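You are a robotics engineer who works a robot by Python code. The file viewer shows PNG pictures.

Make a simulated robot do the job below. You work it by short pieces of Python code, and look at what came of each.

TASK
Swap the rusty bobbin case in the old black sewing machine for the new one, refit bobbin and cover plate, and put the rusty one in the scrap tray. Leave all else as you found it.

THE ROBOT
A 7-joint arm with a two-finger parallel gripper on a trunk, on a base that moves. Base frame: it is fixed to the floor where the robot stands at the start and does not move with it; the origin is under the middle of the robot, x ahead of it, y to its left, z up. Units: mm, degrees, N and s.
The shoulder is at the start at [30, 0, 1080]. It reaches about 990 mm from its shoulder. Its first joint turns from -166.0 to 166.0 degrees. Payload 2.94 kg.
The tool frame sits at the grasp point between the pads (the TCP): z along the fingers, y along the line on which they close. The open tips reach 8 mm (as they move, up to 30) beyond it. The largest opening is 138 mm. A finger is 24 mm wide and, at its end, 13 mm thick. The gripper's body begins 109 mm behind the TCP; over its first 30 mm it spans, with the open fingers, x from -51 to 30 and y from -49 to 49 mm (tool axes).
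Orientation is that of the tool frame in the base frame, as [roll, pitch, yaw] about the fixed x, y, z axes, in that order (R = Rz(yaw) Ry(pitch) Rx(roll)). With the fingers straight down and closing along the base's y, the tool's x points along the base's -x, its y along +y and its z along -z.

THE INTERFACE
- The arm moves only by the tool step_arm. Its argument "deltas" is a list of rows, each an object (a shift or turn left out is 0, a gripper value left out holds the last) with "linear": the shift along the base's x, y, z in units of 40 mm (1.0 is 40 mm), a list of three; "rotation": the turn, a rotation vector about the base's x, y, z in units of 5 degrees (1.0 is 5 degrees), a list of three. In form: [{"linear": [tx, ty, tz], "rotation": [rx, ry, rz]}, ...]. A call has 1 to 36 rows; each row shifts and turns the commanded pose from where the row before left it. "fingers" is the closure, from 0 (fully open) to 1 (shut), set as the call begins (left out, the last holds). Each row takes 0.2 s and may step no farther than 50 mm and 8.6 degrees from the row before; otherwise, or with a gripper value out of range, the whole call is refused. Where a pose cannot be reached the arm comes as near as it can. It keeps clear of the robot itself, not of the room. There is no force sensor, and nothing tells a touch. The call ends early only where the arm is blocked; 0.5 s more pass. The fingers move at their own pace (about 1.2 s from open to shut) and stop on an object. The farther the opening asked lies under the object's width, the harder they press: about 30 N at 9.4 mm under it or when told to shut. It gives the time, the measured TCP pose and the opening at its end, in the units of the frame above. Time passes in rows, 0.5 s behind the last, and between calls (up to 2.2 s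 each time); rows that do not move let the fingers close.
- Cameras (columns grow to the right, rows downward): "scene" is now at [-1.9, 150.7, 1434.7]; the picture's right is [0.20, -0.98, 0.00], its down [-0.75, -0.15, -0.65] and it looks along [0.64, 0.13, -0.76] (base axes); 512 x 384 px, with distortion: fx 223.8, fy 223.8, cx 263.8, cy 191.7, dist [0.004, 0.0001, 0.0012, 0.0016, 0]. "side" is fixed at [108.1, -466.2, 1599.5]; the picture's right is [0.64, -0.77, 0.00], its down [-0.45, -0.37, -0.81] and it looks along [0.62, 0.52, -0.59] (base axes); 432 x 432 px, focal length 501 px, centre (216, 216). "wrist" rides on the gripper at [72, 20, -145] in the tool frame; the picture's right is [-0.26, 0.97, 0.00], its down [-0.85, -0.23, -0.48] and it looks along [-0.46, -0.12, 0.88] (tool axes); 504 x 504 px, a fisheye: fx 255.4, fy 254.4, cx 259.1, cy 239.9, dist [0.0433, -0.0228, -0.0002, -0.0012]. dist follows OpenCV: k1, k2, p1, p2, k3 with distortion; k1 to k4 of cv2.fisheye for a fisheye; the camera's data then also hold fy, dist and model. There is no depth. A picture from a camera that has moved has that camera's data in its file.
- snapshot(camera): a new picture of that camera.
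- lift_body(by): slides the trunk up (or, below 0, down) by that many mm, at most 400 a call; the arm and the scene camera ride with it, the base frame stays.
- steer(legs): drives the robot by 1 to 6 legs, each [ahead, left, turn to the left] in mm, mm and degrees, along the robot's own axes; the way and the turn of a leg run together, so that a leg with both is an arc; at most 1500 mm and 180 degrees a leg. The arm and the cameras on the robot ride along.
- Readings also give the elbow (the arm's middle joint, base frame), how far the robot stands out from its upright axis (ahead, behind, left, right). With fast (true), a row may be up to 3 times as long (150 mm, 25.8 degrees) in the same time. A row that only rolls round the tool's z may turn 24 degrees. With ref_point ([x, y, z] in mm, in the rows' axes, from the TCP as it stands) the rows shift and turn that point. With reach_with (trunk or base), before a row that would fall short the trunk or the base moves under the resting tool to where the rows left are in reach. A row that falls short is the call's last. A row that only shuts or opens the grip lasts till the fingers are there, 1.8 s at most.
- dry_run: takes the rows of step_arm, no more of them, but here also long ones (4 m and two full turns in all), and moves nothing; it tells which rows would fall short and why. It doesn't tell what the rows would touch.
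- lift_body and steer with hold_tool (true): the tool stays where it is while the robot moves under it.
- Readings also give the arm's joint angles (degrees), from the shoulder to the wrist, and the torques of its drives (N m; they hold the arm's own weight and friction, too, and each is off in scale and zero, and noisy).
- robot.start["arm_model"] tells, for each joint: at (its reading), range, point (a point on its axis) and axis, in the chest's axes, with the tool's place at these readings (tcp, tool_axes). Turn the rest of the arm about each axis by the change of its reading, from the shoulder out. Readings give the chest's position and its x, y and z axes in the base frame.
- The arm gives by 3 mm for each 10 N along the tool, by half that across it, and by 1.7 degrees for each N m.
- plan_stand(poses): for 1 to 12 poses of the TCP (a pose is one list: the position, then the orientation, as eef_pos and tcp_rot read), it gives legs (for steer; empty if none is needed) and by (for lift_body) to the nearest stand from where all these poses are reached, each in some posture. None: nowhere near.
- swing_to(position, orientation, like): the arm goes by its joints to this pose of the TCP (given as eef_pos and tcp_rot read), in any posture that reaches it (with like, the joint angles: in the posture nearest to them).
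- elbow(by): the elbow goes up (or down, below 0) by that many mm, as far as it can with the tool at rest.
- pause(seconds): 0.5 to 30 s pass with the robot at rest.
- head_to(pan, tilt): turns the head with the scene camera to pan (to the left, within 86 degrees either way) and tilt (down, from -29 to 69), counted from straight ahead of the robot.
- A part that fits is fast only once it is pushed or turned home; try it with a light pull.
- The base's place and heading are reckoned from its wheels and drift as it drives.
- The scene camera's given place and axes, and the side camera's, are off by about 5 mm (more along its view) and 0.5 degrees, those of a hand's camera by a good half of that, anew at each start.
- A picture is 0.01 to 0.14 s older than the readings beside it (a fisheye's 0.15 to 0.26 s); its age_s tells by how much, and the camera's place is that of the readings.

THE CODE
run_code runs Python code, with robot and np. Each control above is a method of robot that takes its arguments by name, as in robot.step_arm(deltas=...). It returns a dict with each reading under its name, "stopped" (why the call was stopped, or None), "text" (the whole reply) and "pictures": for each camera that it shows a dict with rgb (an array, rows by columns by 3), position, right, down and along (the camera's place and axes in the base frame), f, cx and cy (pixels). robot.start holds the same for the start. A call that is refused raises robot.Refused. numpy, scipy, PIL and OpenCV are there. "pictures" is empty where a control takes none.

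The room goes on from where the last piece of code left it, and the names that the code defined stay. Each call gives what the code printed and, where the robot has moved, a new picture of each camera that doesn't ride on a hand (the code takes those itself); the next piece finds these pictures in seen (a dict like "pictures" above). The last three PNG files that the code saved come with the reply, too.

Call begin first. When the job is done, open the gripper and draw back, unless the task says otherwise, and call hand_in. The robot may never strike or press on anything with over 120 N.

Request:
begin()

```text
The code runs in /workdir/runs/start0.
clock: 0.0
eef_pos: [427.0, 72.1, 1136.9]
tcp_rot: [180.0, 0.0, 180.0]
finger_gap: 137.9
joint angles: [-21.4, 2.9, -11.6, 97.3, 0.6, 79.8, 9.7]
joint torques: [-0.71, -10.11, -0.47, -8.98, -0.14, 0.21, -0.01]
elbow: [80.5, 11.5, 1437.4]
trunk travel left (down, up): [-300.0, 154.0]
robot x, y, heading: [1.6, 0.3, -0.3]
stands out: [477.0, 283.0, 283.0, 283.0]
chest position: [0.4, 0.5, 1080.1]
chest axes: [[1.0, 0.0, 0.0], [0.0, 1.0, 0.0], [0.0, 0.0, 1.0]]
head pan, tilt: [11.4, 49.6]
at 0 s; pictures: scene, side
```

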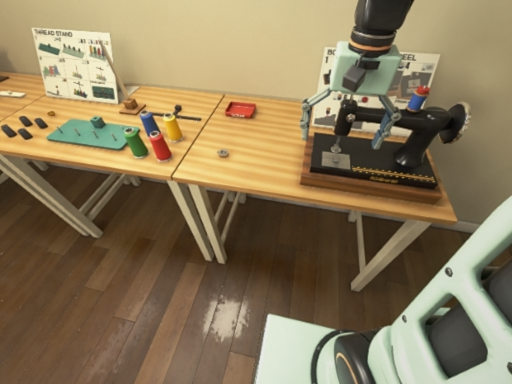

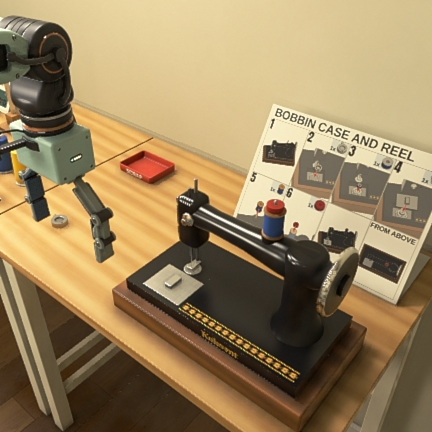

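```python
import numpy as np, cv2
from PIL import Image
print(robot.start.keys())
for k,v in robot.start.items():
    if k not in ('pictures','text'): print(k, v)
for k,p in robot.start['pictures'].items():
    print(k,{a:(b if a!='rgb' else b.shape) for a,b in p.items()})
r=robot.snapshot(camera='wrist')
p=r['pictures']['wrist']
print({a:(b if a!='rgb' else b.shape) for a,b in p.items()})
def save(img,name,s=2,crop=None):
    if crop is not None:
        x0,y0,x1,y1=crop; img=img[y0:y1,x0:x1]
    im=cv2.resize(img,None,fx=s,fy=s,interpolation=cv2.INTER_CUBIC)
    Image.fromarray(im).save(name)
save(p['rgb'],'w.png',2)
save(robot.start['pictures']['side']['rgb'],'side.png',5,(225,95,432,310))
save(robot.start['pictures']['scene']['rgb'],'scene.png',4,(200,40,480,230))
```

```text
dict_keys(['stopped', 'text', 'clock', 'eef_pos', 'tcp_rot', 'finger_gap', 'joint angles', 'joint torques', 'elbow', 'trunk travel left (down, up)', 'robot x, y, heading', 'stands out', 'chest position', 'chest axes', 'head pan, tilt', 'pictures', 'arm_model'])
stopped None
clock 0.0
eef_pos [427.0, 72.1, 1136.9]
tcp_rot [180.0, 0.0, 180.0]
finger_gap 137.9
joint angles [-21.4, 2.9, -11.6, 97.3, 0.6, 79.8, 9.7]
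joint torques [-0.71, -10.11, -0.47, -8.98, -0.14, 0.21, -0.01]
elbow [80.5, 11.5, 1437.4]
trunk travel left (down, up) [-300.0, 154.0]
robot x, y, heading [1.6, 0.3, -0.3]
stands out [477.0, 283.0, 283.0, 283.0]
chest position [0.4, 0.5, 1080.1]
chest axes [[1.0, 0.0, 0.0], [0.0, 1.0, 0.0], [0.0, 0.0, 1.0]]
head pan, tilt [11.4, 49.6]
arm_model {'at': [-21.37, 2.95, -11.59, 97.3, 0.57, 79.77, 9.67], 'range': [[-164.0, 164.0], [-84.0, 118.0], [-147.0, 147.0], [2.0, 147.0], [-164.0, 164.0], [-115.0, 115.0], [-172.0, 172.0]], 'point': [[30.0, 0.0, -140.0], [30.0, 0.0, 0.0], [35.2, 2.0, 107.9], [80.9, 12.5, 357.8], [195.5, 32.5, 371.6], [426.4, 71.9, 329.5], [426.4, 71.8, 259.5]], 'axis': [[0.0, 0.0, -1.0], [-0.3643, 0.9313, 0.0], [0.0479, 0.0187, 0.9987], [-0.1701, 0.9854, -0.0103], [0.9702, 0.1656, -0.1769], [-0.1684, 0.9857, -0.0006], [0.0007, -0.0005, -1.0]], 'slides': [False, False, False, False, False, False, False], 'tcp': [426.6, 71.7, 57.5], 'tool_axes': [[-1.0, -0.0003, -0.0007], [-0.0003, 1.0, -0.0005], [0.0007, -0.0005, -1.0]]}
scene {'position': array([  -1.9,  150.7, 1434.7]), 'right': array([ 0.1973, -0.9803,  0.    ]), 'down': array([-0.7468, -0.1503, -0.6478]), 'along': array([ 0.6351,  0.1278, -0.7618]), 'f': 223.8, 'cx': 263.8, 'cy': 191.7, 'fy': 223.8, 'dist': array([0.004 , 0.0001, 0.0012, 0.0016, 0.    ]), 'model': 'radial', 'age_s': 0.028, 'rgb': (384, 512, 3)}
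wrist {'position': array([ 355.3,   90.9, 1281. ]), 'right': array([ 2.612e-01,  9.653e-01, -9.000e-04]), 'down': array([ 0.8491, -0.2293,  0.4757]), 'along': array([ 0.4591, -0.1249, -0.8796]), 'f': 255.4, 'cx': 259.1, 'cy': 239.9, 'fy': 254.4, 'dist': array([ 0.0433, -0.0228, -0.0002, -0.0012]), 'model': 'fisheye', 'age_s': 0.215, 'rgb': (504, 504, 3)}
side {'position': array([ 108.1, -466.2, 1599.5]), 'right': array([ 0.6369, -0.771 ,  0.    ]), 'down': array([-0.4526, -0.3739, -0.8095]), 'along': array([ 0.6241,  0.5156, -0.5871]), 'f': 500.6, 'cx': 216.0, 'cy': 216.0, 'age_s': 0.023, 'rgb': (432, 432, 3)}
{'position': array([ 355.3,   90.9, 1281. ]), 'right': array([ 2.612e-01,  9.653e-01, -9.000e-04]), 'down': array([ 0.8491, -0.2293,  0.4757]), 'along': array([ 0.4591, -0.1249, -0.8796]), 'f': 255.4, 'cx': 259.1, 'cy': 239.9, 'fy': 254.4, 'dist': array([ 0.0433, -0.0228, -0.0002, -0.0012]), 'model': 'fisheye', 'age_s': 0.215, 'rgb': (504, 504, 3)}
at 0 s; pictures: w.png, side.png, scene.png
```

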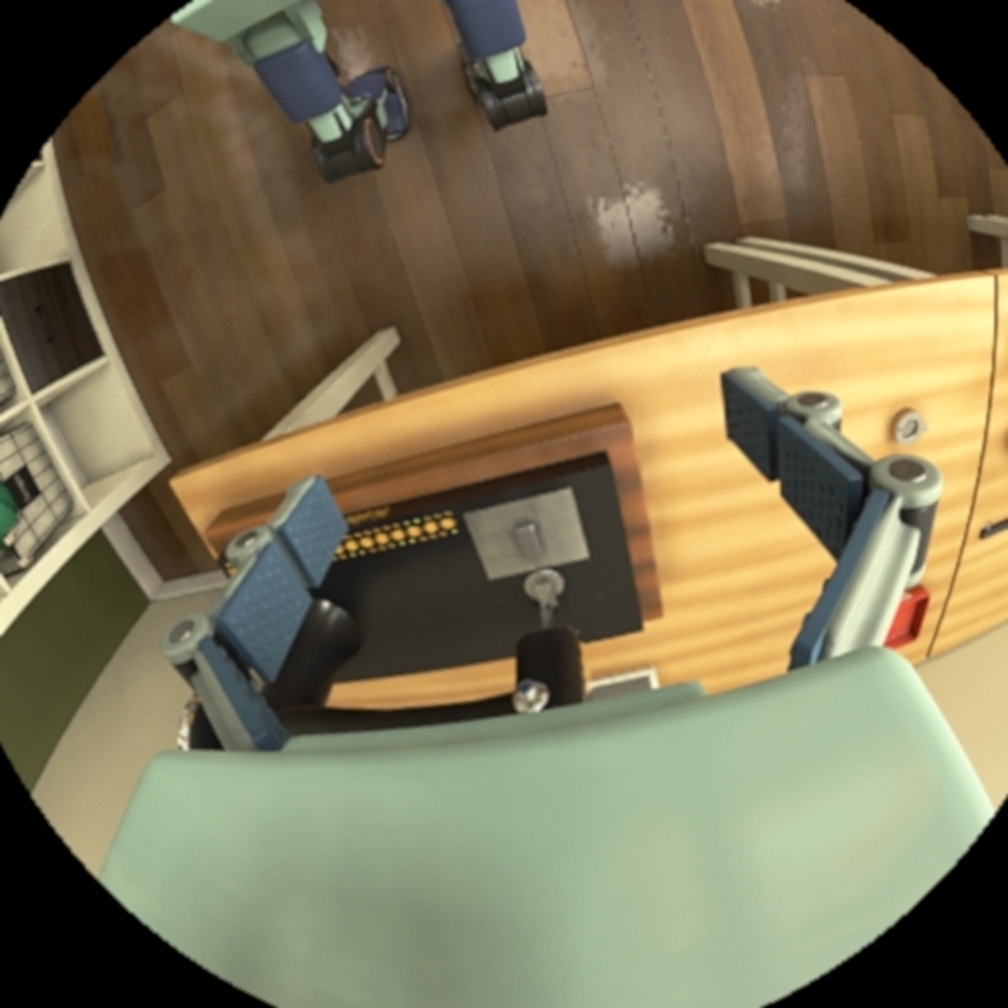

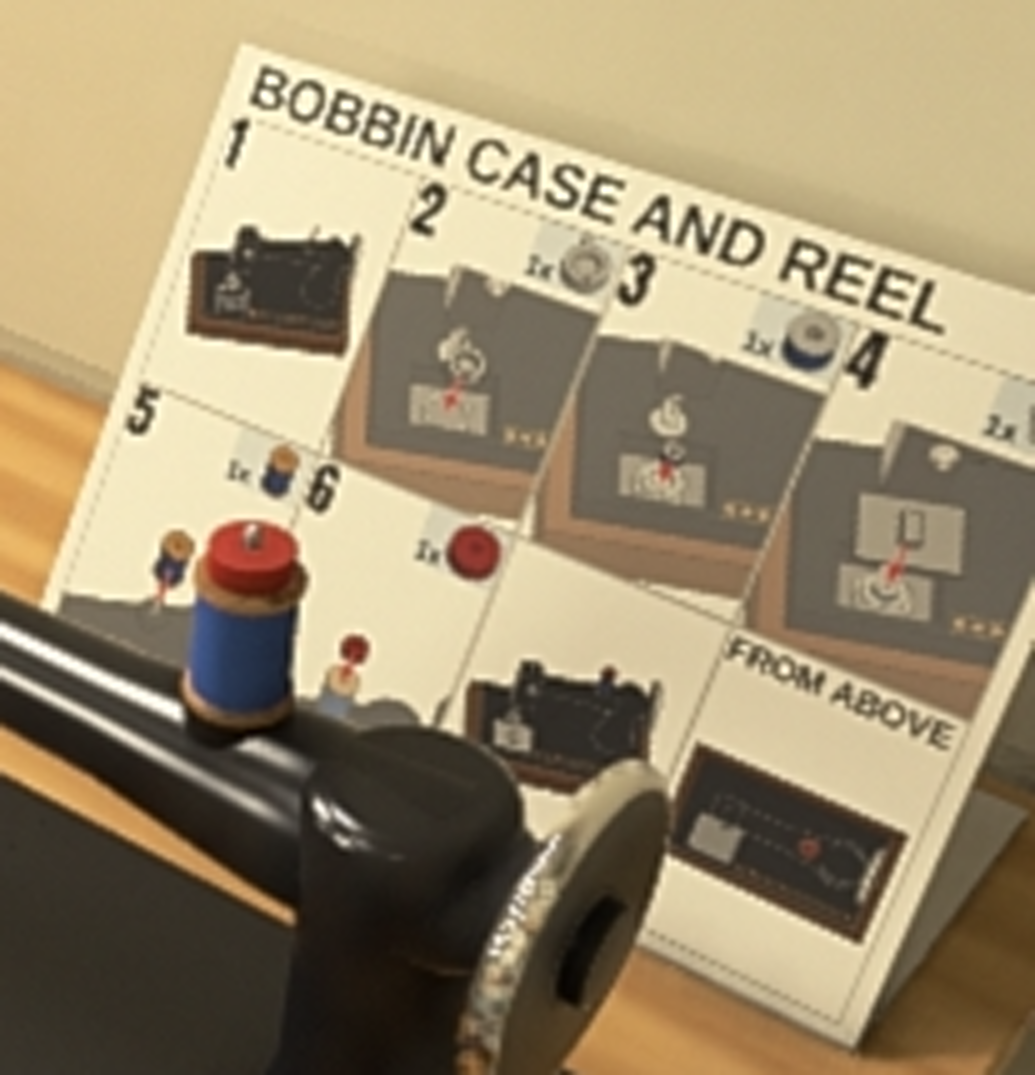

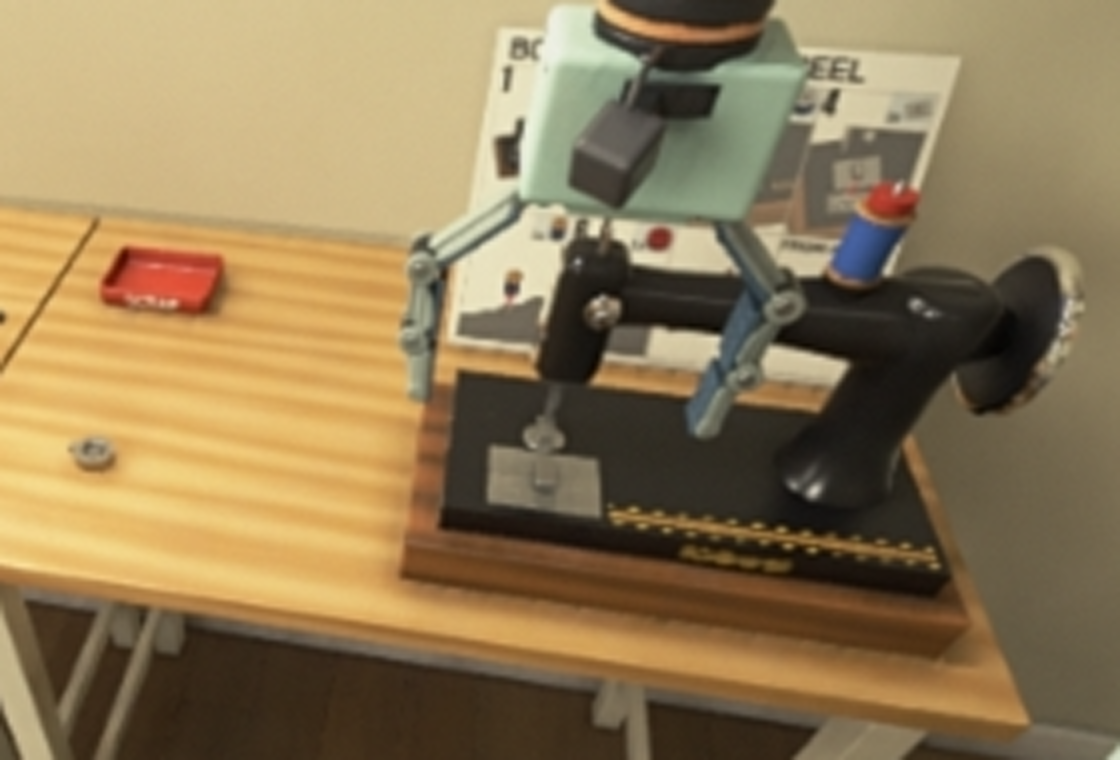

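```python
from scipy.spatial.transform import Rotation as Rot
def ray(p,u,v):
    fx=p['f']; fy=p.get('fy',fx)
    K=np.array([[fx,0,p['cx']],[0,fy,p['cy']],[0,0,1.]])
    pt=np.array([[[u,v]]],float)
    m=p.get('model')
    if m=='fisheye': n=cv2.fisheye.undistortPoints(pt,K,np.array(p['dist'],float))[0,0]
    elif m=='radial': n=cv2.undistortPoints(pt,K,np.array(p['dist'],float))[0,0]
    else: n=np.array([(u-p['cx'])/fx,(v-p['cy'])/fy])
    d=n[0]*np.array(p['right'])+n[1]*np.array(p['down'])+np.array(p['along'])
    return np.array(p['position'],float),d/np.linalg.norm(d)
def proj(p,X):
    X=np.atleast_2d(np.array(X,float))-np.array(p['position'])
    c=np.stack([X@np.array(p['right']),X@np.array(p['down']),X@np.array(p['along'])],1)
    fx=p['f']; fy=p.get('fy',fx)
    m=p.get('model')
    if m=='fisheye':
        r=np.hypot(c[:,0],c[:,1]); th=np.arctan2(r,c[:,2]); k=p['dist']
        td=th*(1+k[0]*th**2+k[1]*th**4+k[2]*th**6+k[3]*th**8)
        s=td/np.maximum(r,1e-9)
        return np.stack([p['cx']+fx*c[:,0]*s,p['cy']+fy*c[:,1]*s],1)
    K=np.array([[fx,0,p['cx']],[0,fy,p['cy']],[0,0,1.]])
    d=np.array(p['dist'],float) if m=='radial' else np.zeros(5)
    return cv2.projectPoints(c.reshape(-1,1,3),np.zeros(3),np.zeros(3),K,d)[0][:,0]
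def onz(p,u,v,z):
    o,d=ray(p,u,v); return o+d*(z-o[2])/d[2]
def tri(obs):
    A=np.zeros((3,3));b=np.zeros(3);rs=[]
    for p,u,v in obs:
        o,d=ray(p,u,v);M=np.eye(3)-np.outer(d,d);A+=M;b+=M@o;rs.append((o,M))
    X=np.linalg.solve(A,b)
    return X.round(1),[round(float(np.linalg.norm(M@(X-o))),1) for o,M in rs]
S0=robot.start['pictures']['scene'];D0=robot.start['pictures']['side'];W0=p
save(D0['rgb'],'side.png',5,(30,140,250,340))
print('newcase',tri([(S0,223,153),(D0,59.5,220.5),(W0,454.5,213)]))
print('handle',tri([(S0,336,158),(D0,173,281),(W0,263.5,269)]))
```

```text
newcase (array([604.3, 427.2, 893.3]), [0.8, 3.3, 3.7])
handle (array([583.8,  33.4, 951.9]), [3.4, 2.0, 5.1])
at 0 s; pictures: side.png
```

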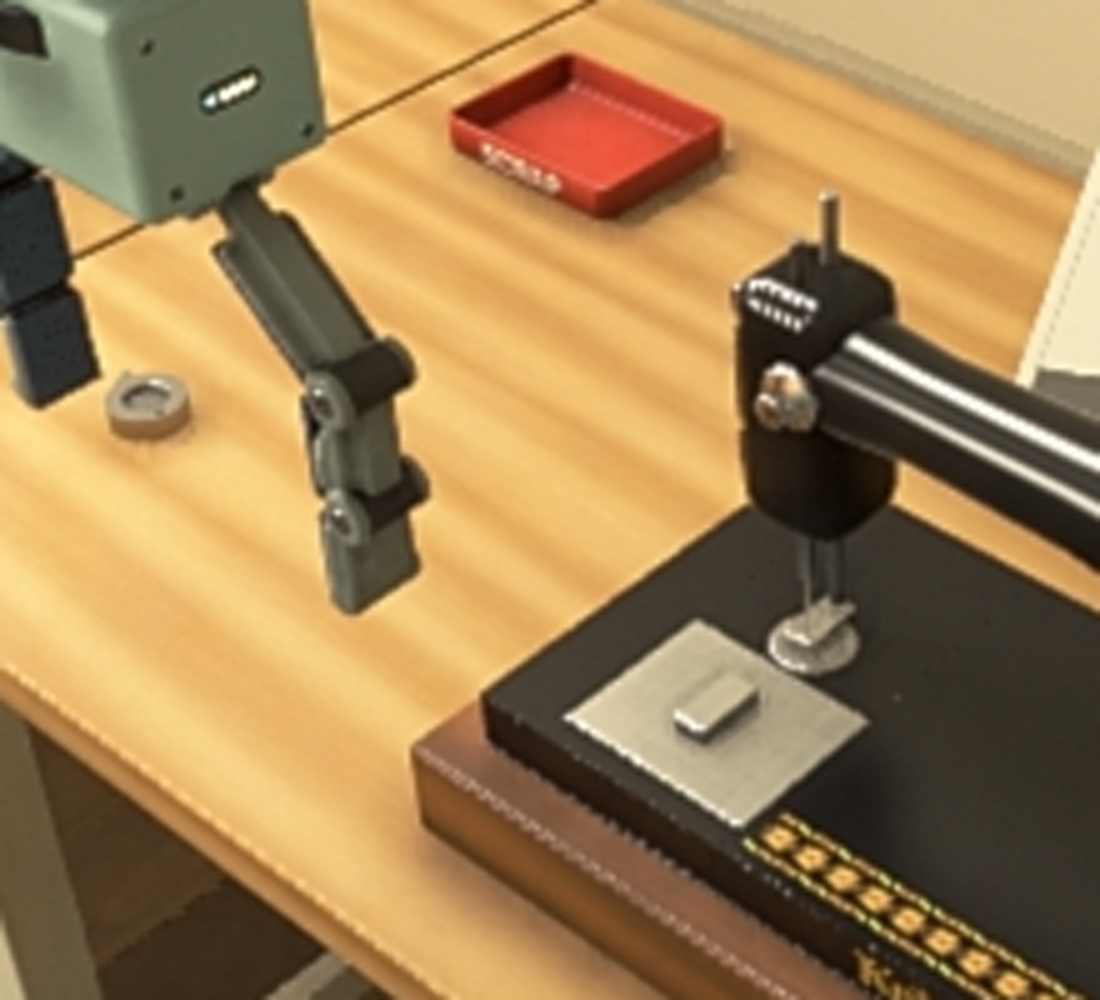

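```python
def cz(x,y,s,ox=0,oy=0): return ((x+.5)/s-.5+ox,(y+.5)/s-.5+oy)
sd=lambda x,y:(D0,*cz(x,y,5,30,140))
sc=lambda x,y:(S0,*cz(x,y,4,200,40))
wr=lambda x,y:(W0,*cz(x,y,2))
for n,o in dict(BL=[sd(697,619),sc(490,447),wr(589,560)],BR=[sd(868,720),sc(599,459),wr(488,579)],FR=[sd(740,826),sc(602,517),wr(464,513)],FL=[sd(564,716),sc(487,503),wr(573,489)],
  needleplate=[sd(814,645),sc(544,436),wr(544,586)],knob=[sd(775,402),sc(601,312),wr(531,697)],
  bedFL=[sd(483,695),sc(441,522),wr(607,452)],baseFL=[sd(411,745),sc(405,540),wr(620,404)],
  trayFL=[sd(451,115),sc(101,285)],trayFR=[sd(601,192),sc(205,293)],trayBR=[sd(722,123),sc(222,256)],trayBL=[sd(570,55),sc(122,247)],
  pin=[sd(829,193),sc(606,222)],new=[sd(148,397),sc(94,450),wr(908,426)]).items():
    print(n,tri(o))
```

```text
BL (array([619.4,  77.2, 946.4]), [1.5, 2.3, 3.0])
BR (array([619.5, -11. , 945.6]), [1.6, 3.7, 4.9])
FR (array([550.5, -10.2, 944.6]), [1.2, 3.9, 4.7])
FL (array([548.6,  77.8, 946.7]), [0.9, 2.8, 3.3])
needleplate (array([638.9,  33.3, 946.1]), [1.2, 3.9, 4.8])
knob (array([ 616.1,   25.4, 1079.3]), [0.6, 3.5, 3.9])
bedFL (array([532. , 110.5, 940.7]), [8.3, 4.4, 4.9])
baseFL (array([508.3, 130.6, 926.7]), [7.1, 5.9, 10.1])
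trayFL (array([865. , 502.2, 909.9]), [0.4, 0.4])
trayFR (array([862.3, 381.7, 912.2]), [2.5, 2.5])
trayBR (array([957.5, 385.2, 907.2]), [0.1, 0.1])
trayBL (array([959.4, 507.3, 905.5]), [0.7, 0.7])
pin (array([ 655.6,   33.2, 1135.3]), [7.0, 7.0])
new (array([602.2, 424. , 898.5]), [4.5, 2.3, 6.1])
at 0 s; pictures: none, as the robot has not moved
```

```python
last=robot.start
def upd(r):
    global last
    if 'eef_pos' in r: last=r
    return r
def cur():
    return np.array(last['eef_pos'],float),Rot.from_euler('xyz',last['tcp_rot'],degrees=True)
def ori(tilt=0,yaw=0,roll=0):
    # fingers down, closing along y; tilt>0: fingers point ahead (hand leans to the robot); yaw about base z
    return Rot.from_euler('z',yaw,degrees=True)*Rot.from_euler('y',-tilt,degrees=True)*Rot.from_euler('x',roll,degrees=True)*Rot.from_euler('xyz',[180,0,180],degrees=True)
CP,CR=cur()
def rows_to(P0,R0,P,R,step,rstep):
    d=np.array(P,float)-P0; rv=np.degrees((R*R0.inv()).as_rotvec())
    n=int(max(1,np.ceil(np.linalg.norm(d)/step),np.ceil(np.linalg.norm(rv)/rstep)))
    return [dict(linear=list(d/n/40),rotation=list(rv/n/5)) for _ in range(n)]
def show(r):
    print('t',r['clock'],'pos',r['eef_pos'],'rot',r['tcp_rot'],'gap',r['finger_gap'],'stop',r['stopped'])
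def move(P=None,R=None,step=25,rstep=5,fingers=None,quiet=False):
    global CP,CR
    P=CP if P is None else np.array(P,float); R=CR if R is None else R
    rows=rows_to(CP,CR,P,R,step,rstep)
    for i in range(0,len(rows),36):
        kw={} if fingers is None else dict(fingers=fingers)
        r=upd(robot.step_arm(deltas=rows[i:i+36],**kw))
        if r['stopped']:
            print('STOPPED',r['text']); CP,CR=cur(); raise RuntimeError('stopped')
    CP,CR=P.copy(),R
    if not quiet:
        show(r); p_,R_=cur(); print('   err',(p_-CP).round(1),np.degrees((R_*CR.inv()).as_rotvec()).round(2))
    return r
def grip(f,n=1):
    r=upd(robot.step_arm(deltas=[dict(linear=[0,0,0],rotation=[0,0,0])]*n,fingers=float(f))); show(r); return r
def snap(c='wrist'):
    r=robot.snapshot(camera=c); p=r['pictures'][c]; p['tcp']=cur(); p['gap']=last['finger_gap']; return p
cal={}
for f in (0.5,0.7,0.85,1.0):
    r=grip(f,2)
    cal[f]=dict(w=snap('wrist'),s=snap('scene'),d=snap('side'),gap=r['finger_gap'])
print(r['text'])
save(np.hstack([cal[f]['d']['rgb'][150:290,10:140] for f in cal]),'a.png',3)
save(np.hstack([cal[f]['s']['rgb'][70:170,295:395] for f in cal]),'b.png',4)
save(np.vstack([np.hstack([cal[f]['w']['rgb'] for f in (0.5,0.7)]),np.hstack([cal[f]['w']['rgb'] for f in (0.85,1.0)])]),'c.png',1)
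```

```text
t 1.1 pos [426.9, 72.1, 1137.1] rot [180.0, 0.0, 180.0] gap 68.8 stop None
t 2.1 pos [426.9, 72.1, 1137.1] rot [180.0, 0.0, 180.0] gap 40.7 stop None
t 3.0 pos [426.9, 72.1, 1137.1] rot [180.0, 0.0, 180.0] gap 20.7 stop None
t 3.8 pos [426.9, 72.1, 1137.1] rot [180.0, 0.0, 180.0] gap 0.3 stop None
clock: 3.8
eef_pos: [426.9, 72.1, 1137.1]
tcp_rot: [180.0, 0.0, 180.0]
finger_gap: 0.3
joint angles: [-21.4, 2.9, -11.6, 97.3, 0.6, 79.8, 9.7]
joint torques: [-0.74, -10.13, -0.48, -9.02, -0.15, 0.22, -0.02]
elbow: [80.7, 11.8, 1436.4]
joints allow a turn about the tool's z of: [160.0, -180.0]
trunk travel left (down, up): [-300.0, 154.0]
robot x, y, heading: [1.6, 0.3, -0.3]
stands out: [477.0, 283.0, 283.0, 283.0]
chest position: [0.4, 0.5, 1080.1]
chest axes: [[1.0, 0.0, 0.0], [0.0, 1.0, 0.0], [0.0, 0.0, 1.0]]
head pan, tilt: [11.4, 49.6]
at 4 s; pictures: scene, side, a.png, b.png, c.png
```

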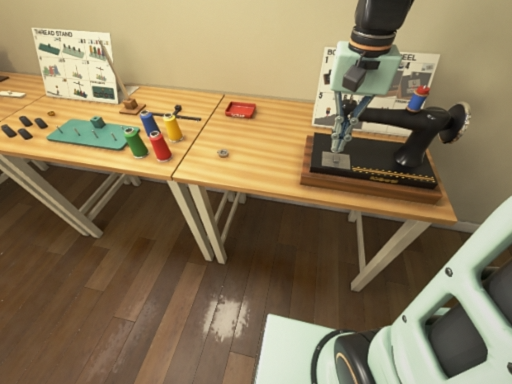

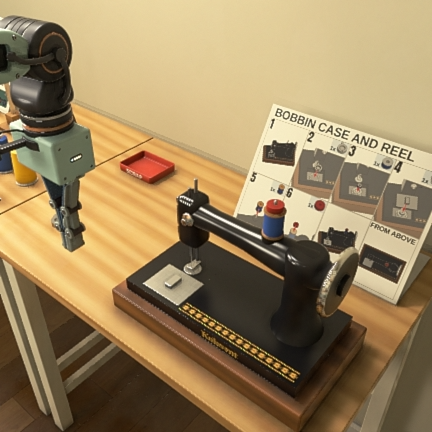

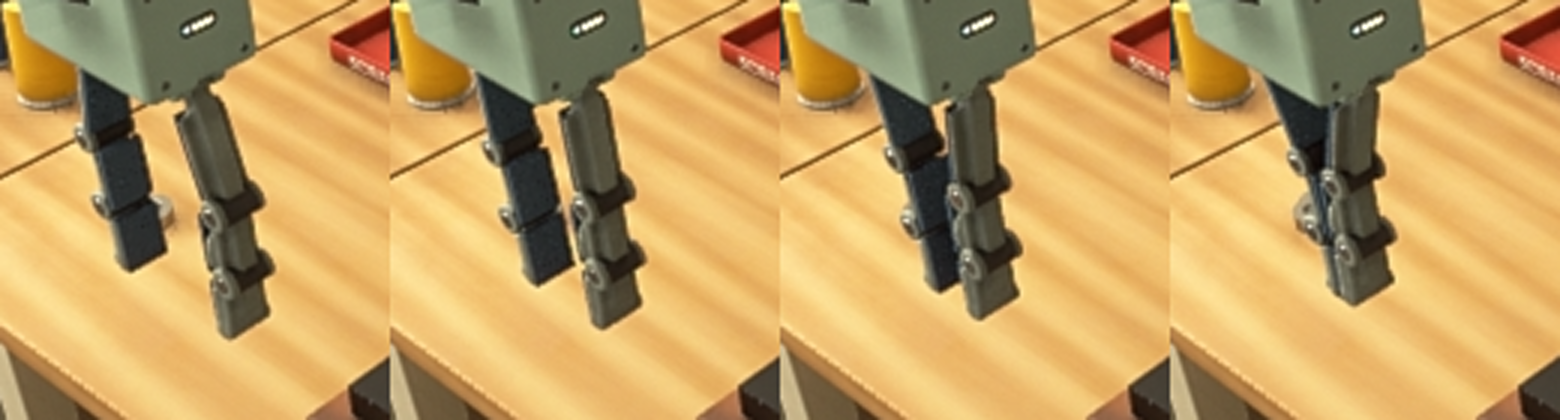

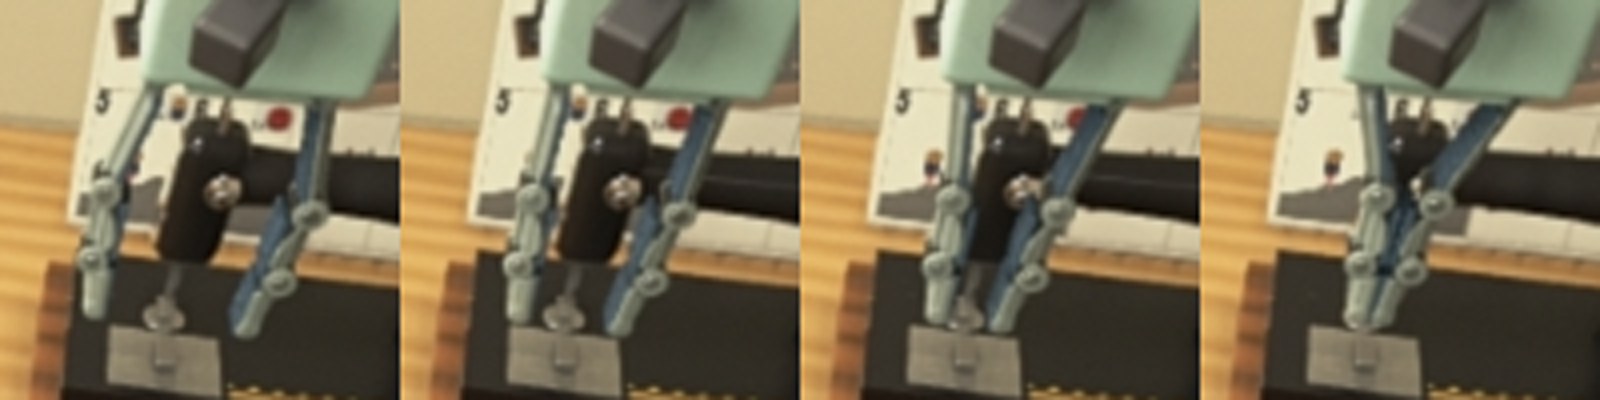

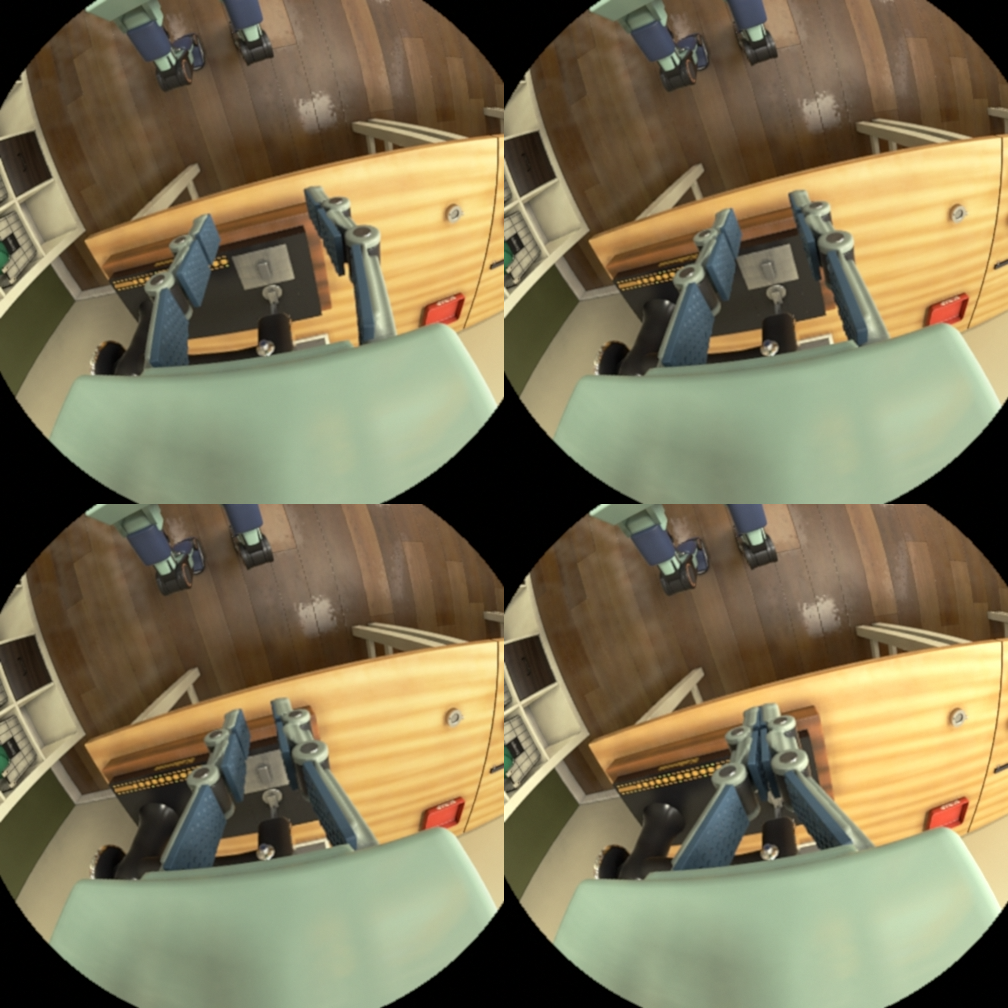

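```python
def zoom(p,crop,s,pts=None,lines=None,gamma=1.0):
    x0,y0,x1,y1=[int(c) for c in crop]
    im=p['rgb'][y0:y1,x0:x1]
    if gamma!=1: im=(255*(im/255.)**gamma).astype(np.uint8)
    im=cv2.resize(im,None,fx=s,fy=s,interpolation=cv2.INTER_CUBIC).copy()
    f=lambda X:((proj(p,X)-[x0,y0]+.5)*s-.5)
    if pts is not None:
        for q in f(pts): cv2.circle(im,(int(round(q[0])),int(round(q[1]))),2,(255,0,0),-1)
    if lines is not None:
        cols=[(255,0,0),(0,255,0),(0,255,255),(255,0,255),(255,255,0)]
        for i,L in enumerate(lines):
            cv2.polylines(im,[np.round(f(L)*16).astype(np.int32)],False,cols[i%5],1,cv2.LINE_AA,4)
    return im
def out(im,name): Image.fromarray(im).save(name)
def tipl(p,ext,gap=None):
    P,R=p['tcp']; g=p['gap'] if gap is None else gap
    Ls=[]
    for s in (-1,1):
        L=np.array([[12,s*g/2,ext],[-12,s*g/2,ext],[-12,s*(g/2+13),ext],[12,s*(g/2+13),ext],[12,s*g/2,ext],[12,s*g/2,ext-25]])
        Ls.append(P+R.apply(L))
    return Ls
out(np.vstack([np.hstack([zoom(cal[f]['w'],(180,175,340,275),5,lines=tipl(cal[f]['w'],30)) for f in ff]) for ff in ((0.5,0.7),(0.85,1.0))]),'a.png')
out(np.vstack([np.hstack([zoom(cal[f]['d'],(30,200,120,275),7,lines=tipl(cal[f]['d'],30)) for f in ff]) for ff in ((0.5,0.7),(0.85,1.0))]),'b.png')
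```

```text
at 4 s; pictures: a.png, b.png
```

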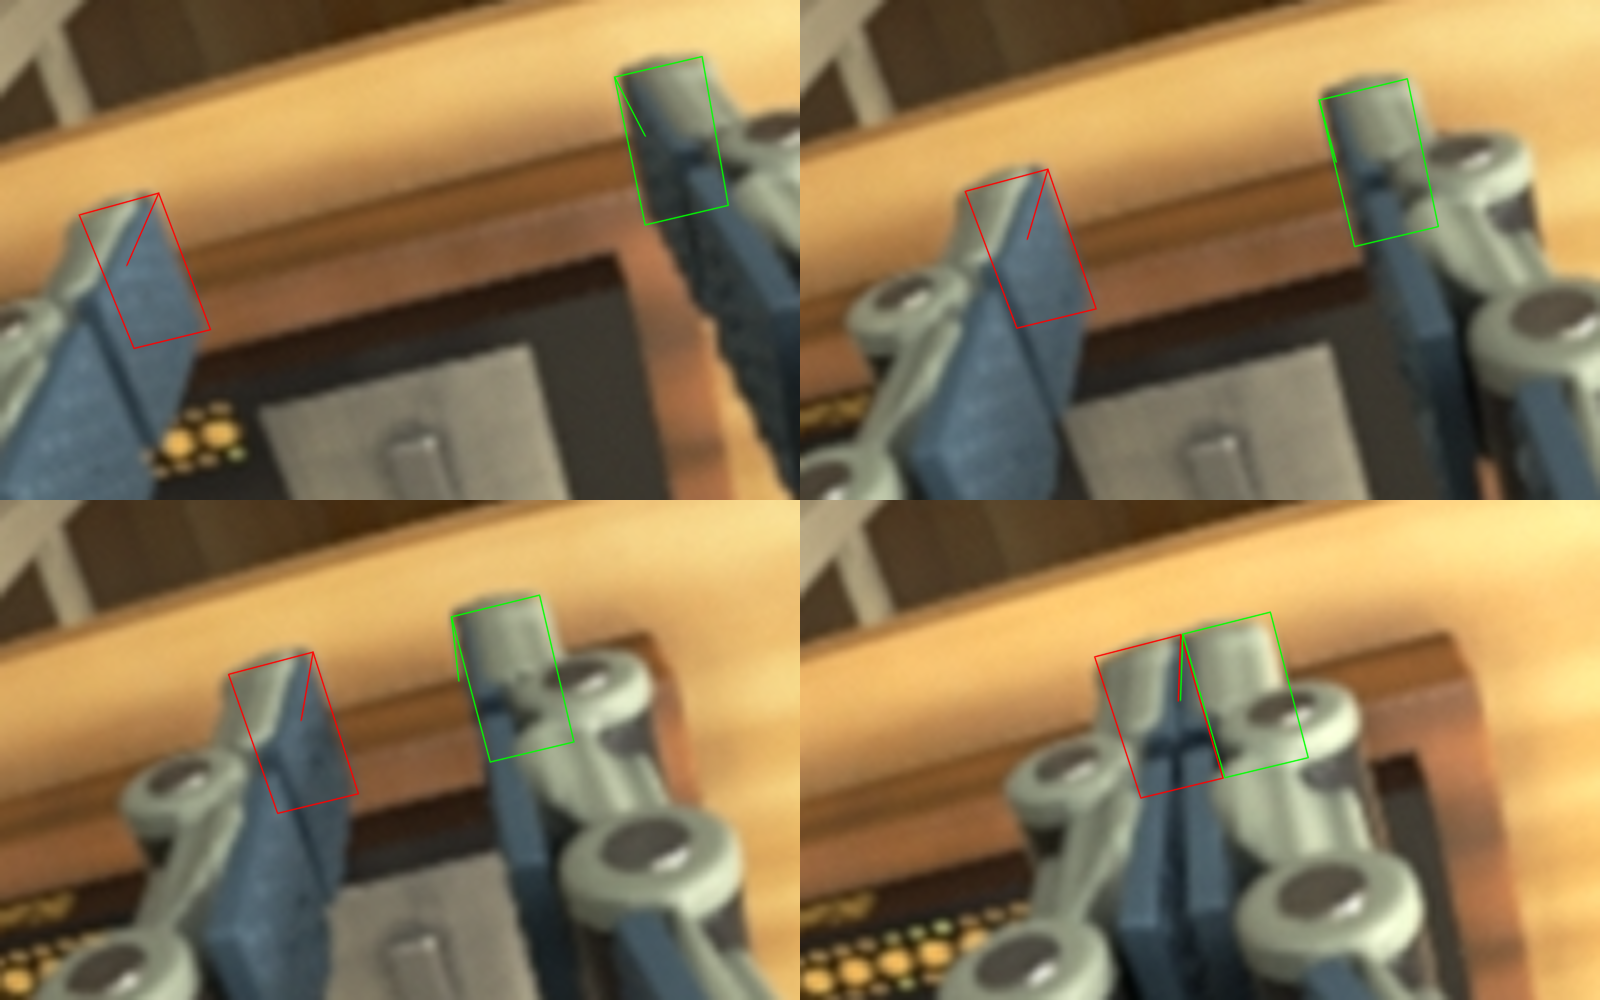

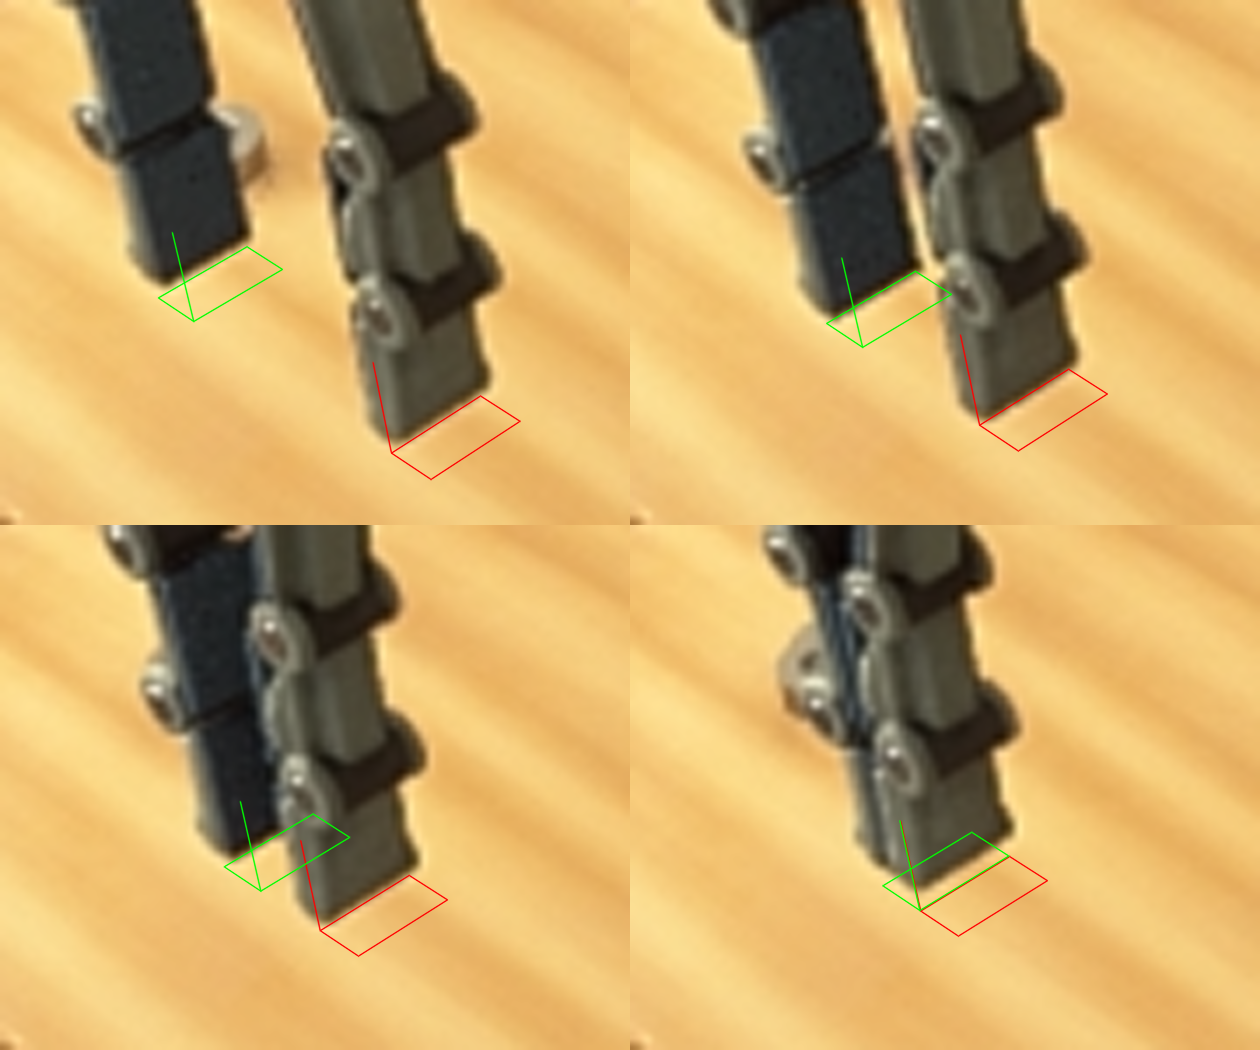

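```python
def ext(g): return 30-(65.6-np.sqrt(65.6**2-(g/2-20)**2))
V=[]
def view(P,R,fingers=None):
    move(P,R,fingers=fingers)
    p=snap('wrist'); p['side']=snap('side'); p['scene']=snap('scene'); V.append(p); return p
view([500,33,1080],ori(20),fingers=0.4)
view([560,33,1020],ori(20))
view([550,110,1020],ori(20,-25))
view([550,-45,1020],ori(20,25))
view([540,33,1000],ori(35))
out(np.vstack([np.hstack([v['rgb'] for v in V[:3]]),np.hstack([V[3]['rgb'],V[4]['rgb'],0*V[4]['rgb']])]),'a.png')
```

```text
t 5.2 pos [500.0, 33.7, 1080.2] rot [179.9, 19.9, -180.0] gap 82.8 stop None
   err [0.  0.7 0.2] [0.09 0.1  0.03]
t 6.4 pos [559.1, 31.5, 1019.1] rot [179.9, 19.9, -180.0] gap 82.8 stop None
   err [-0.9 -1.5 -0.9] [0.09 0.1  0.03]
t 7.8 pos [549.0, 109.3, 1021.1] rot [-179.8, 20.3, 155.0] gap 82.8 stop None
   err [-1.  -0.7  1.1] [-0.3  -0.19 -0.07]
t 10.2 pos [548.1, -44.9, 1020.8] rot [179.9, 20.4, -154.8] gap 82.8 stop None
   err [-1.9  0.1  0.8] [ 0.25 -0.32  0.23]
t 11.8 pos [540.1, 32.9, 1000.7] rot [-179.9, 35.1, -179.9] gap 82.8 stop None
   err [ 0.1 -0.1  0.7] [-0.08 -0.1   0.04]
at 12 s; pictures: scene, side, a.png
```

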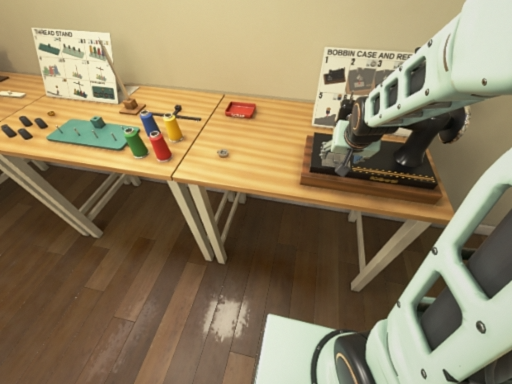

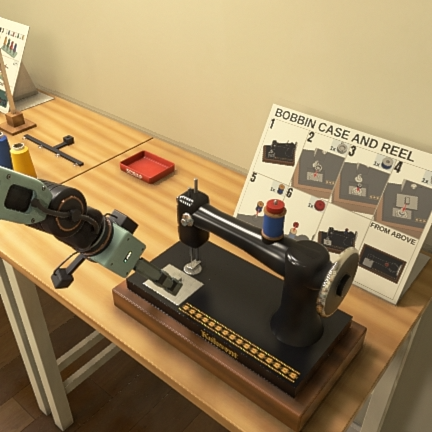

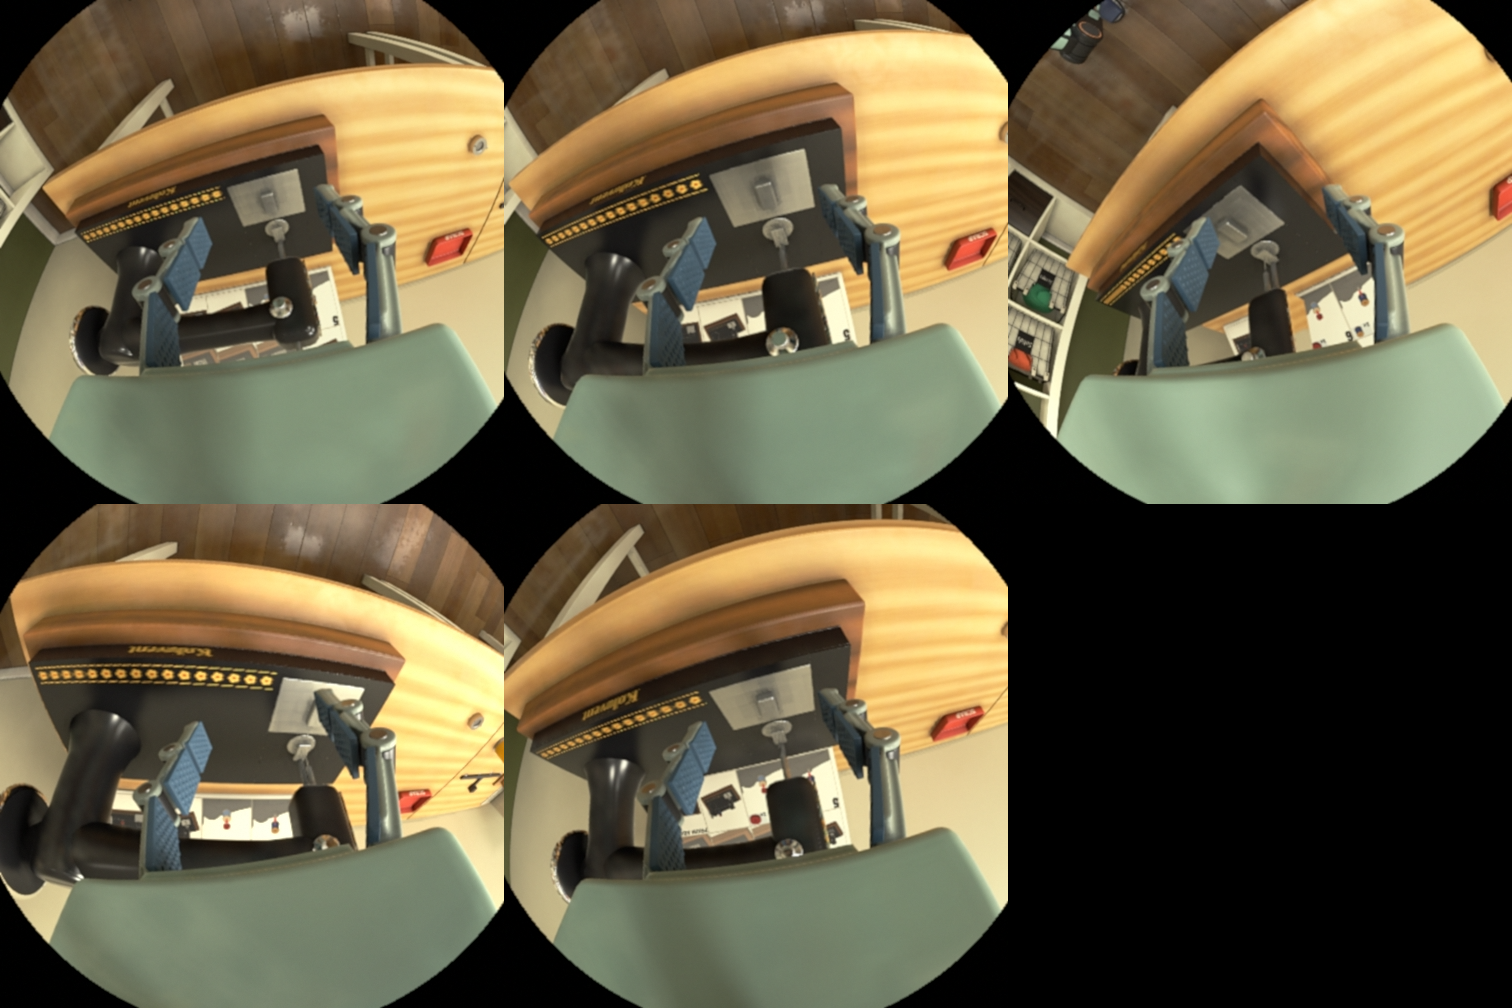

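```python
def around(p,X,h,s,**k):
    u,v=proj(p,X)[0]; u=int(round(u));v=int(round(v))
    H,W=p['rgb'].shape[:2]
    x0=min(max(u-h,0),W-2*h); y0=min(max(v-h,0),H-2*h)
    print('crop origin',x0,y0,'scale',s)
    return zoom(p,(x0,y0,x0+2*h,y0+2*h),s,**k)
def rect(cx,cy,z,a,b,yaw=0):
    L=np.array([[a,b,0],[a,-b,0],[-a,-b,0],[-a,b,0],[a,b,0]])/2
    L=np.vstack([np.linspace(L[i],L[i+1],10) for i in range(4)])
    return Rot.from_euler('z',yaw,degrees=True).apply(L)+[cx,cy,z]
ims=[around(v,[584,33,946],62,4,lines=[rect(584.5,33.5,946,70,88)]) for v in V+[cal[0.5]['w']]]
out(np.vstack([np.hstack(ims[:3]),np.hstack(ims[3:])]),'a.png')
```

```text
crop origin 205 138 scale 4
crop origin 197 131 scale 4
crop origin 156 173 scale 4
crop origin 258 150 scale 4
crop origin 200 144 scale 4
crop origin 200 208 scale 4
at 12 s; pictures: a.png
```

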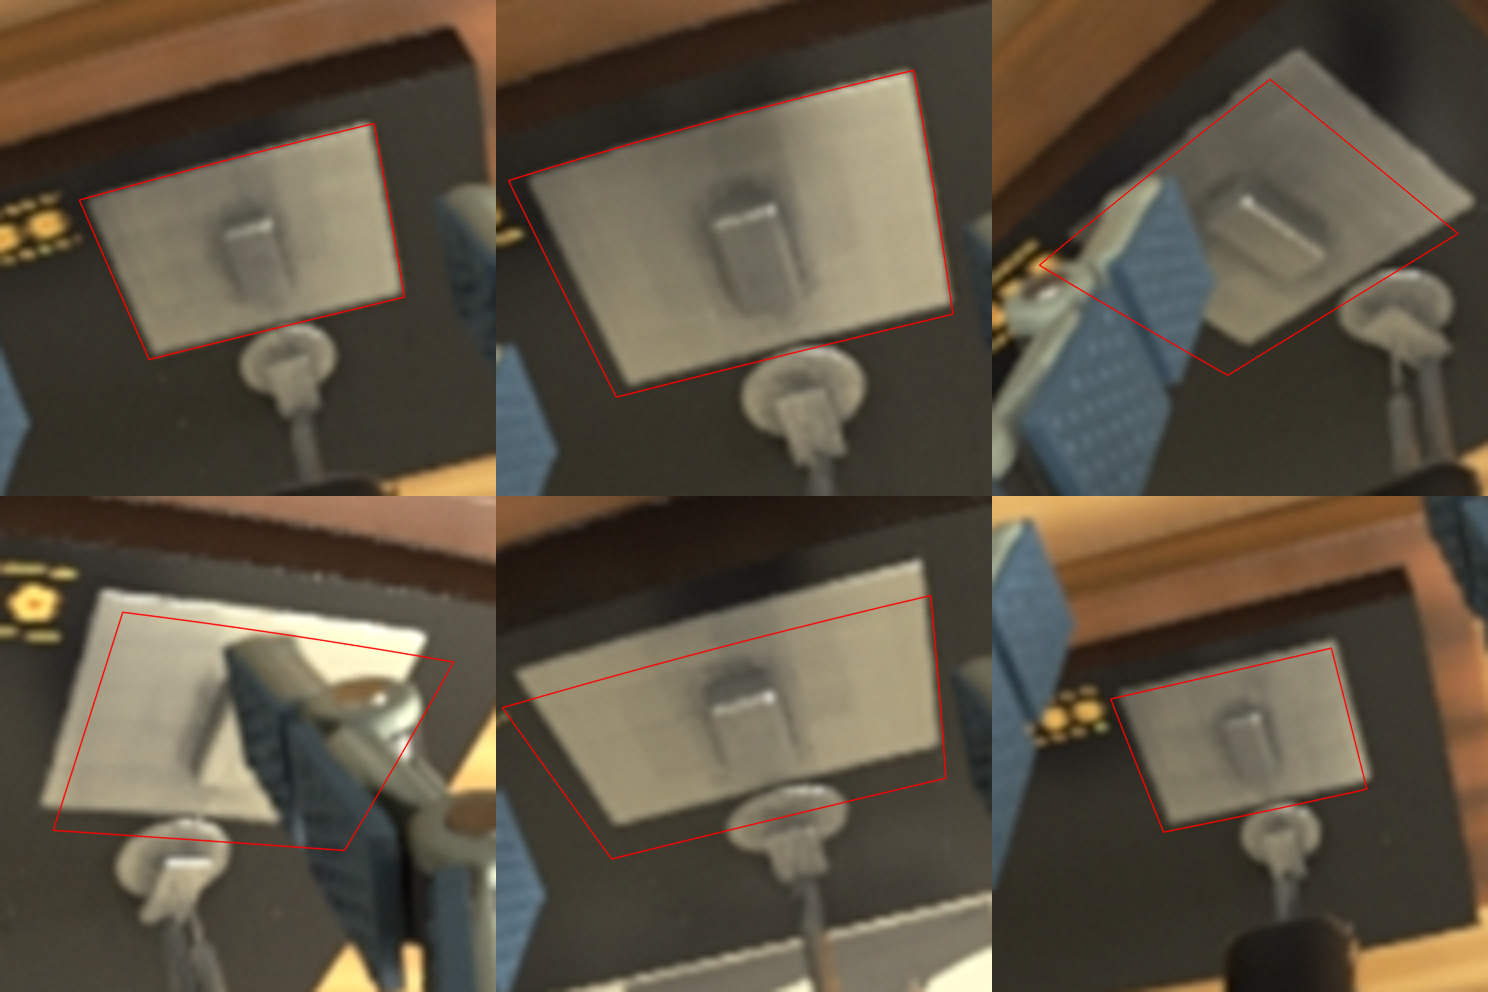

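```python
r=upd(robot.pause(seconds=1.0)); show(r)
q=snap()
print(q['position'],V[4]['position'],q['along'],V[4]['along'],q['age_s'],V[4]['age_s'])
ims=[around(v,[584,33,946],62,4,lines=[rect(584.5,33.5,946,70,88)]) for v in (V[4],q)]
out(np.hstack(ims),'a.png')
for v in V+[q]:
    P,R=v['tcp']; print(R.inv().apply(v['position']-P).round(1),R.inv().apply(v['along']).round(4))
```

```text
t 12.8 pos [539.8, 33.1, 1000.6] rot [-179.9, 35.0, 179.9] gap 82.8 stop None
[ 398.5   52.5 1077.6] [ 396.6   52.4 1076. ] [ 0.8805 -0.1258 -0.4571] [ 0.8811 -0.1272 -0.4556] 0.217 0.222
crop origin 200 144 scale 4
crop origin 199 141 scale 4
[  71.5   17.  -143.8] [-0.461  -0.1242  0.8787]
[  70.3   20.3 -145.6] [-0.4588 -0.1246  0.8797]
[  71.8   19.6 -144.1] [-0.4567 -0.1249  0.8808]
[  72.4   20.7 -143.6] [-0.457  -0.1251  0.8806]
[  74.1   19.5 -144.1] [-0.4587 -0.1272  0.8795]
[  71.6   18.9 -144.2] [-0.4593 -0.1227  0.8798]
at 13 s; pictures: scene, side, a.png
```

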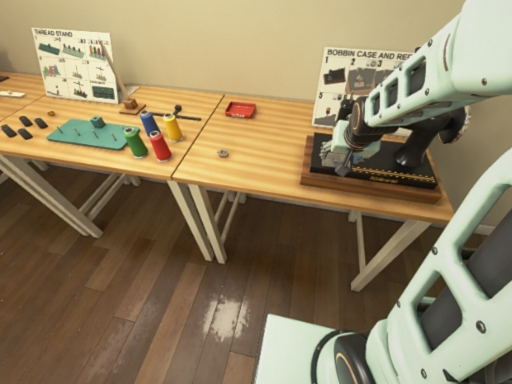

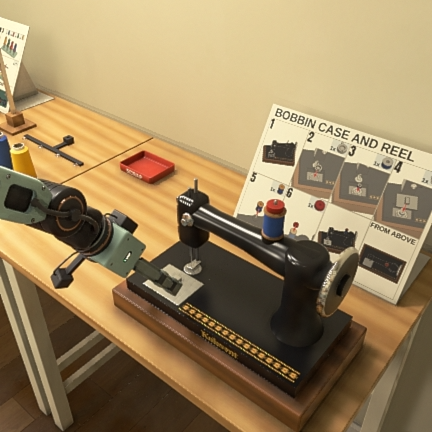

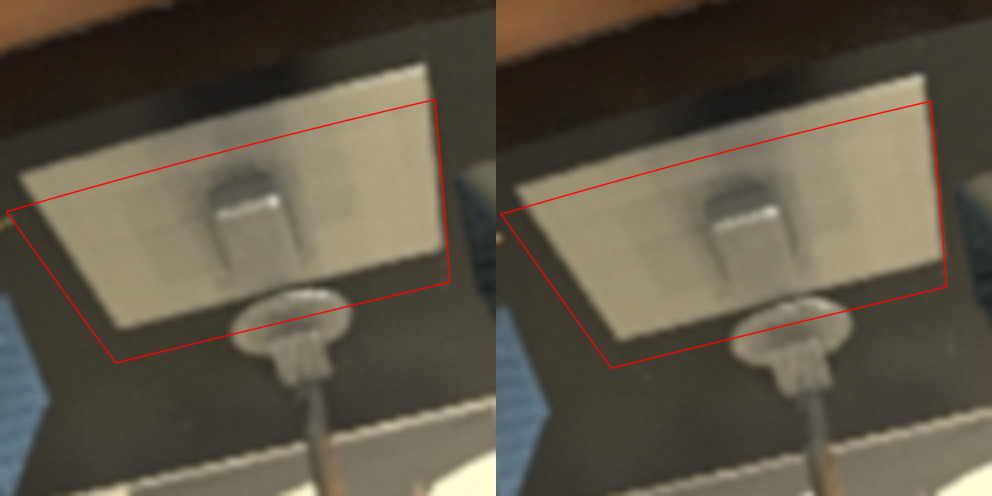

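```python
VV=V+[cal[0.5]['w']]
org=[(205,138),(197,131),(156,173),(258,150),(200,144),(200,208)]
man=[dict(FR=(86,199),FL=(371,121),BL=(402,294),BR=(154,357)),
dict(FR=(527,179),FL=(912,69),BL=(949,302),BR=(628,387)),
dict(FL=(1298,48),BL=(1476,202),BR=(1249,346)),
dict(FR=(102,590),FL=(428,633),BR=(40,805)),
dict(FR=(514,671),FL=(921,560),BL=(940,744),BR=(614,826)),
dict(FR=(1118,690),FL=(1336,640),BL=(1371,779),BR=(1170,824))]
OBS={}
for i,m in enumerate(man):
    for k,(x,y) in m.items():
        OBS.setdefault(k,[]).append((VV[i],*cz(x-496*(i%3),y-496*(i//3),4,*org[i])))
for k in OBS: print(k,tri(OBS[k]))
```

```text
FR (array([557. , -11. , 930.9]), [2.7, 2.0, 2.8, 0.6, 1.6])
FL (array([556.3,  79.5, 930. ]), [2.7, 1.7, 0.8, 3.7, 0.2, 0.4])
BL (array([629.7,  79.4, 929.8]), [2.9, 0.5, 1.4, 0.5, 1.6])
BR (array([628.9, -10.9, 931. ]), [3.4, 1.7, 1.2, 2.8, 0.5, 0.9])
at 13 s; pictures: none, as the robot has not moved
```

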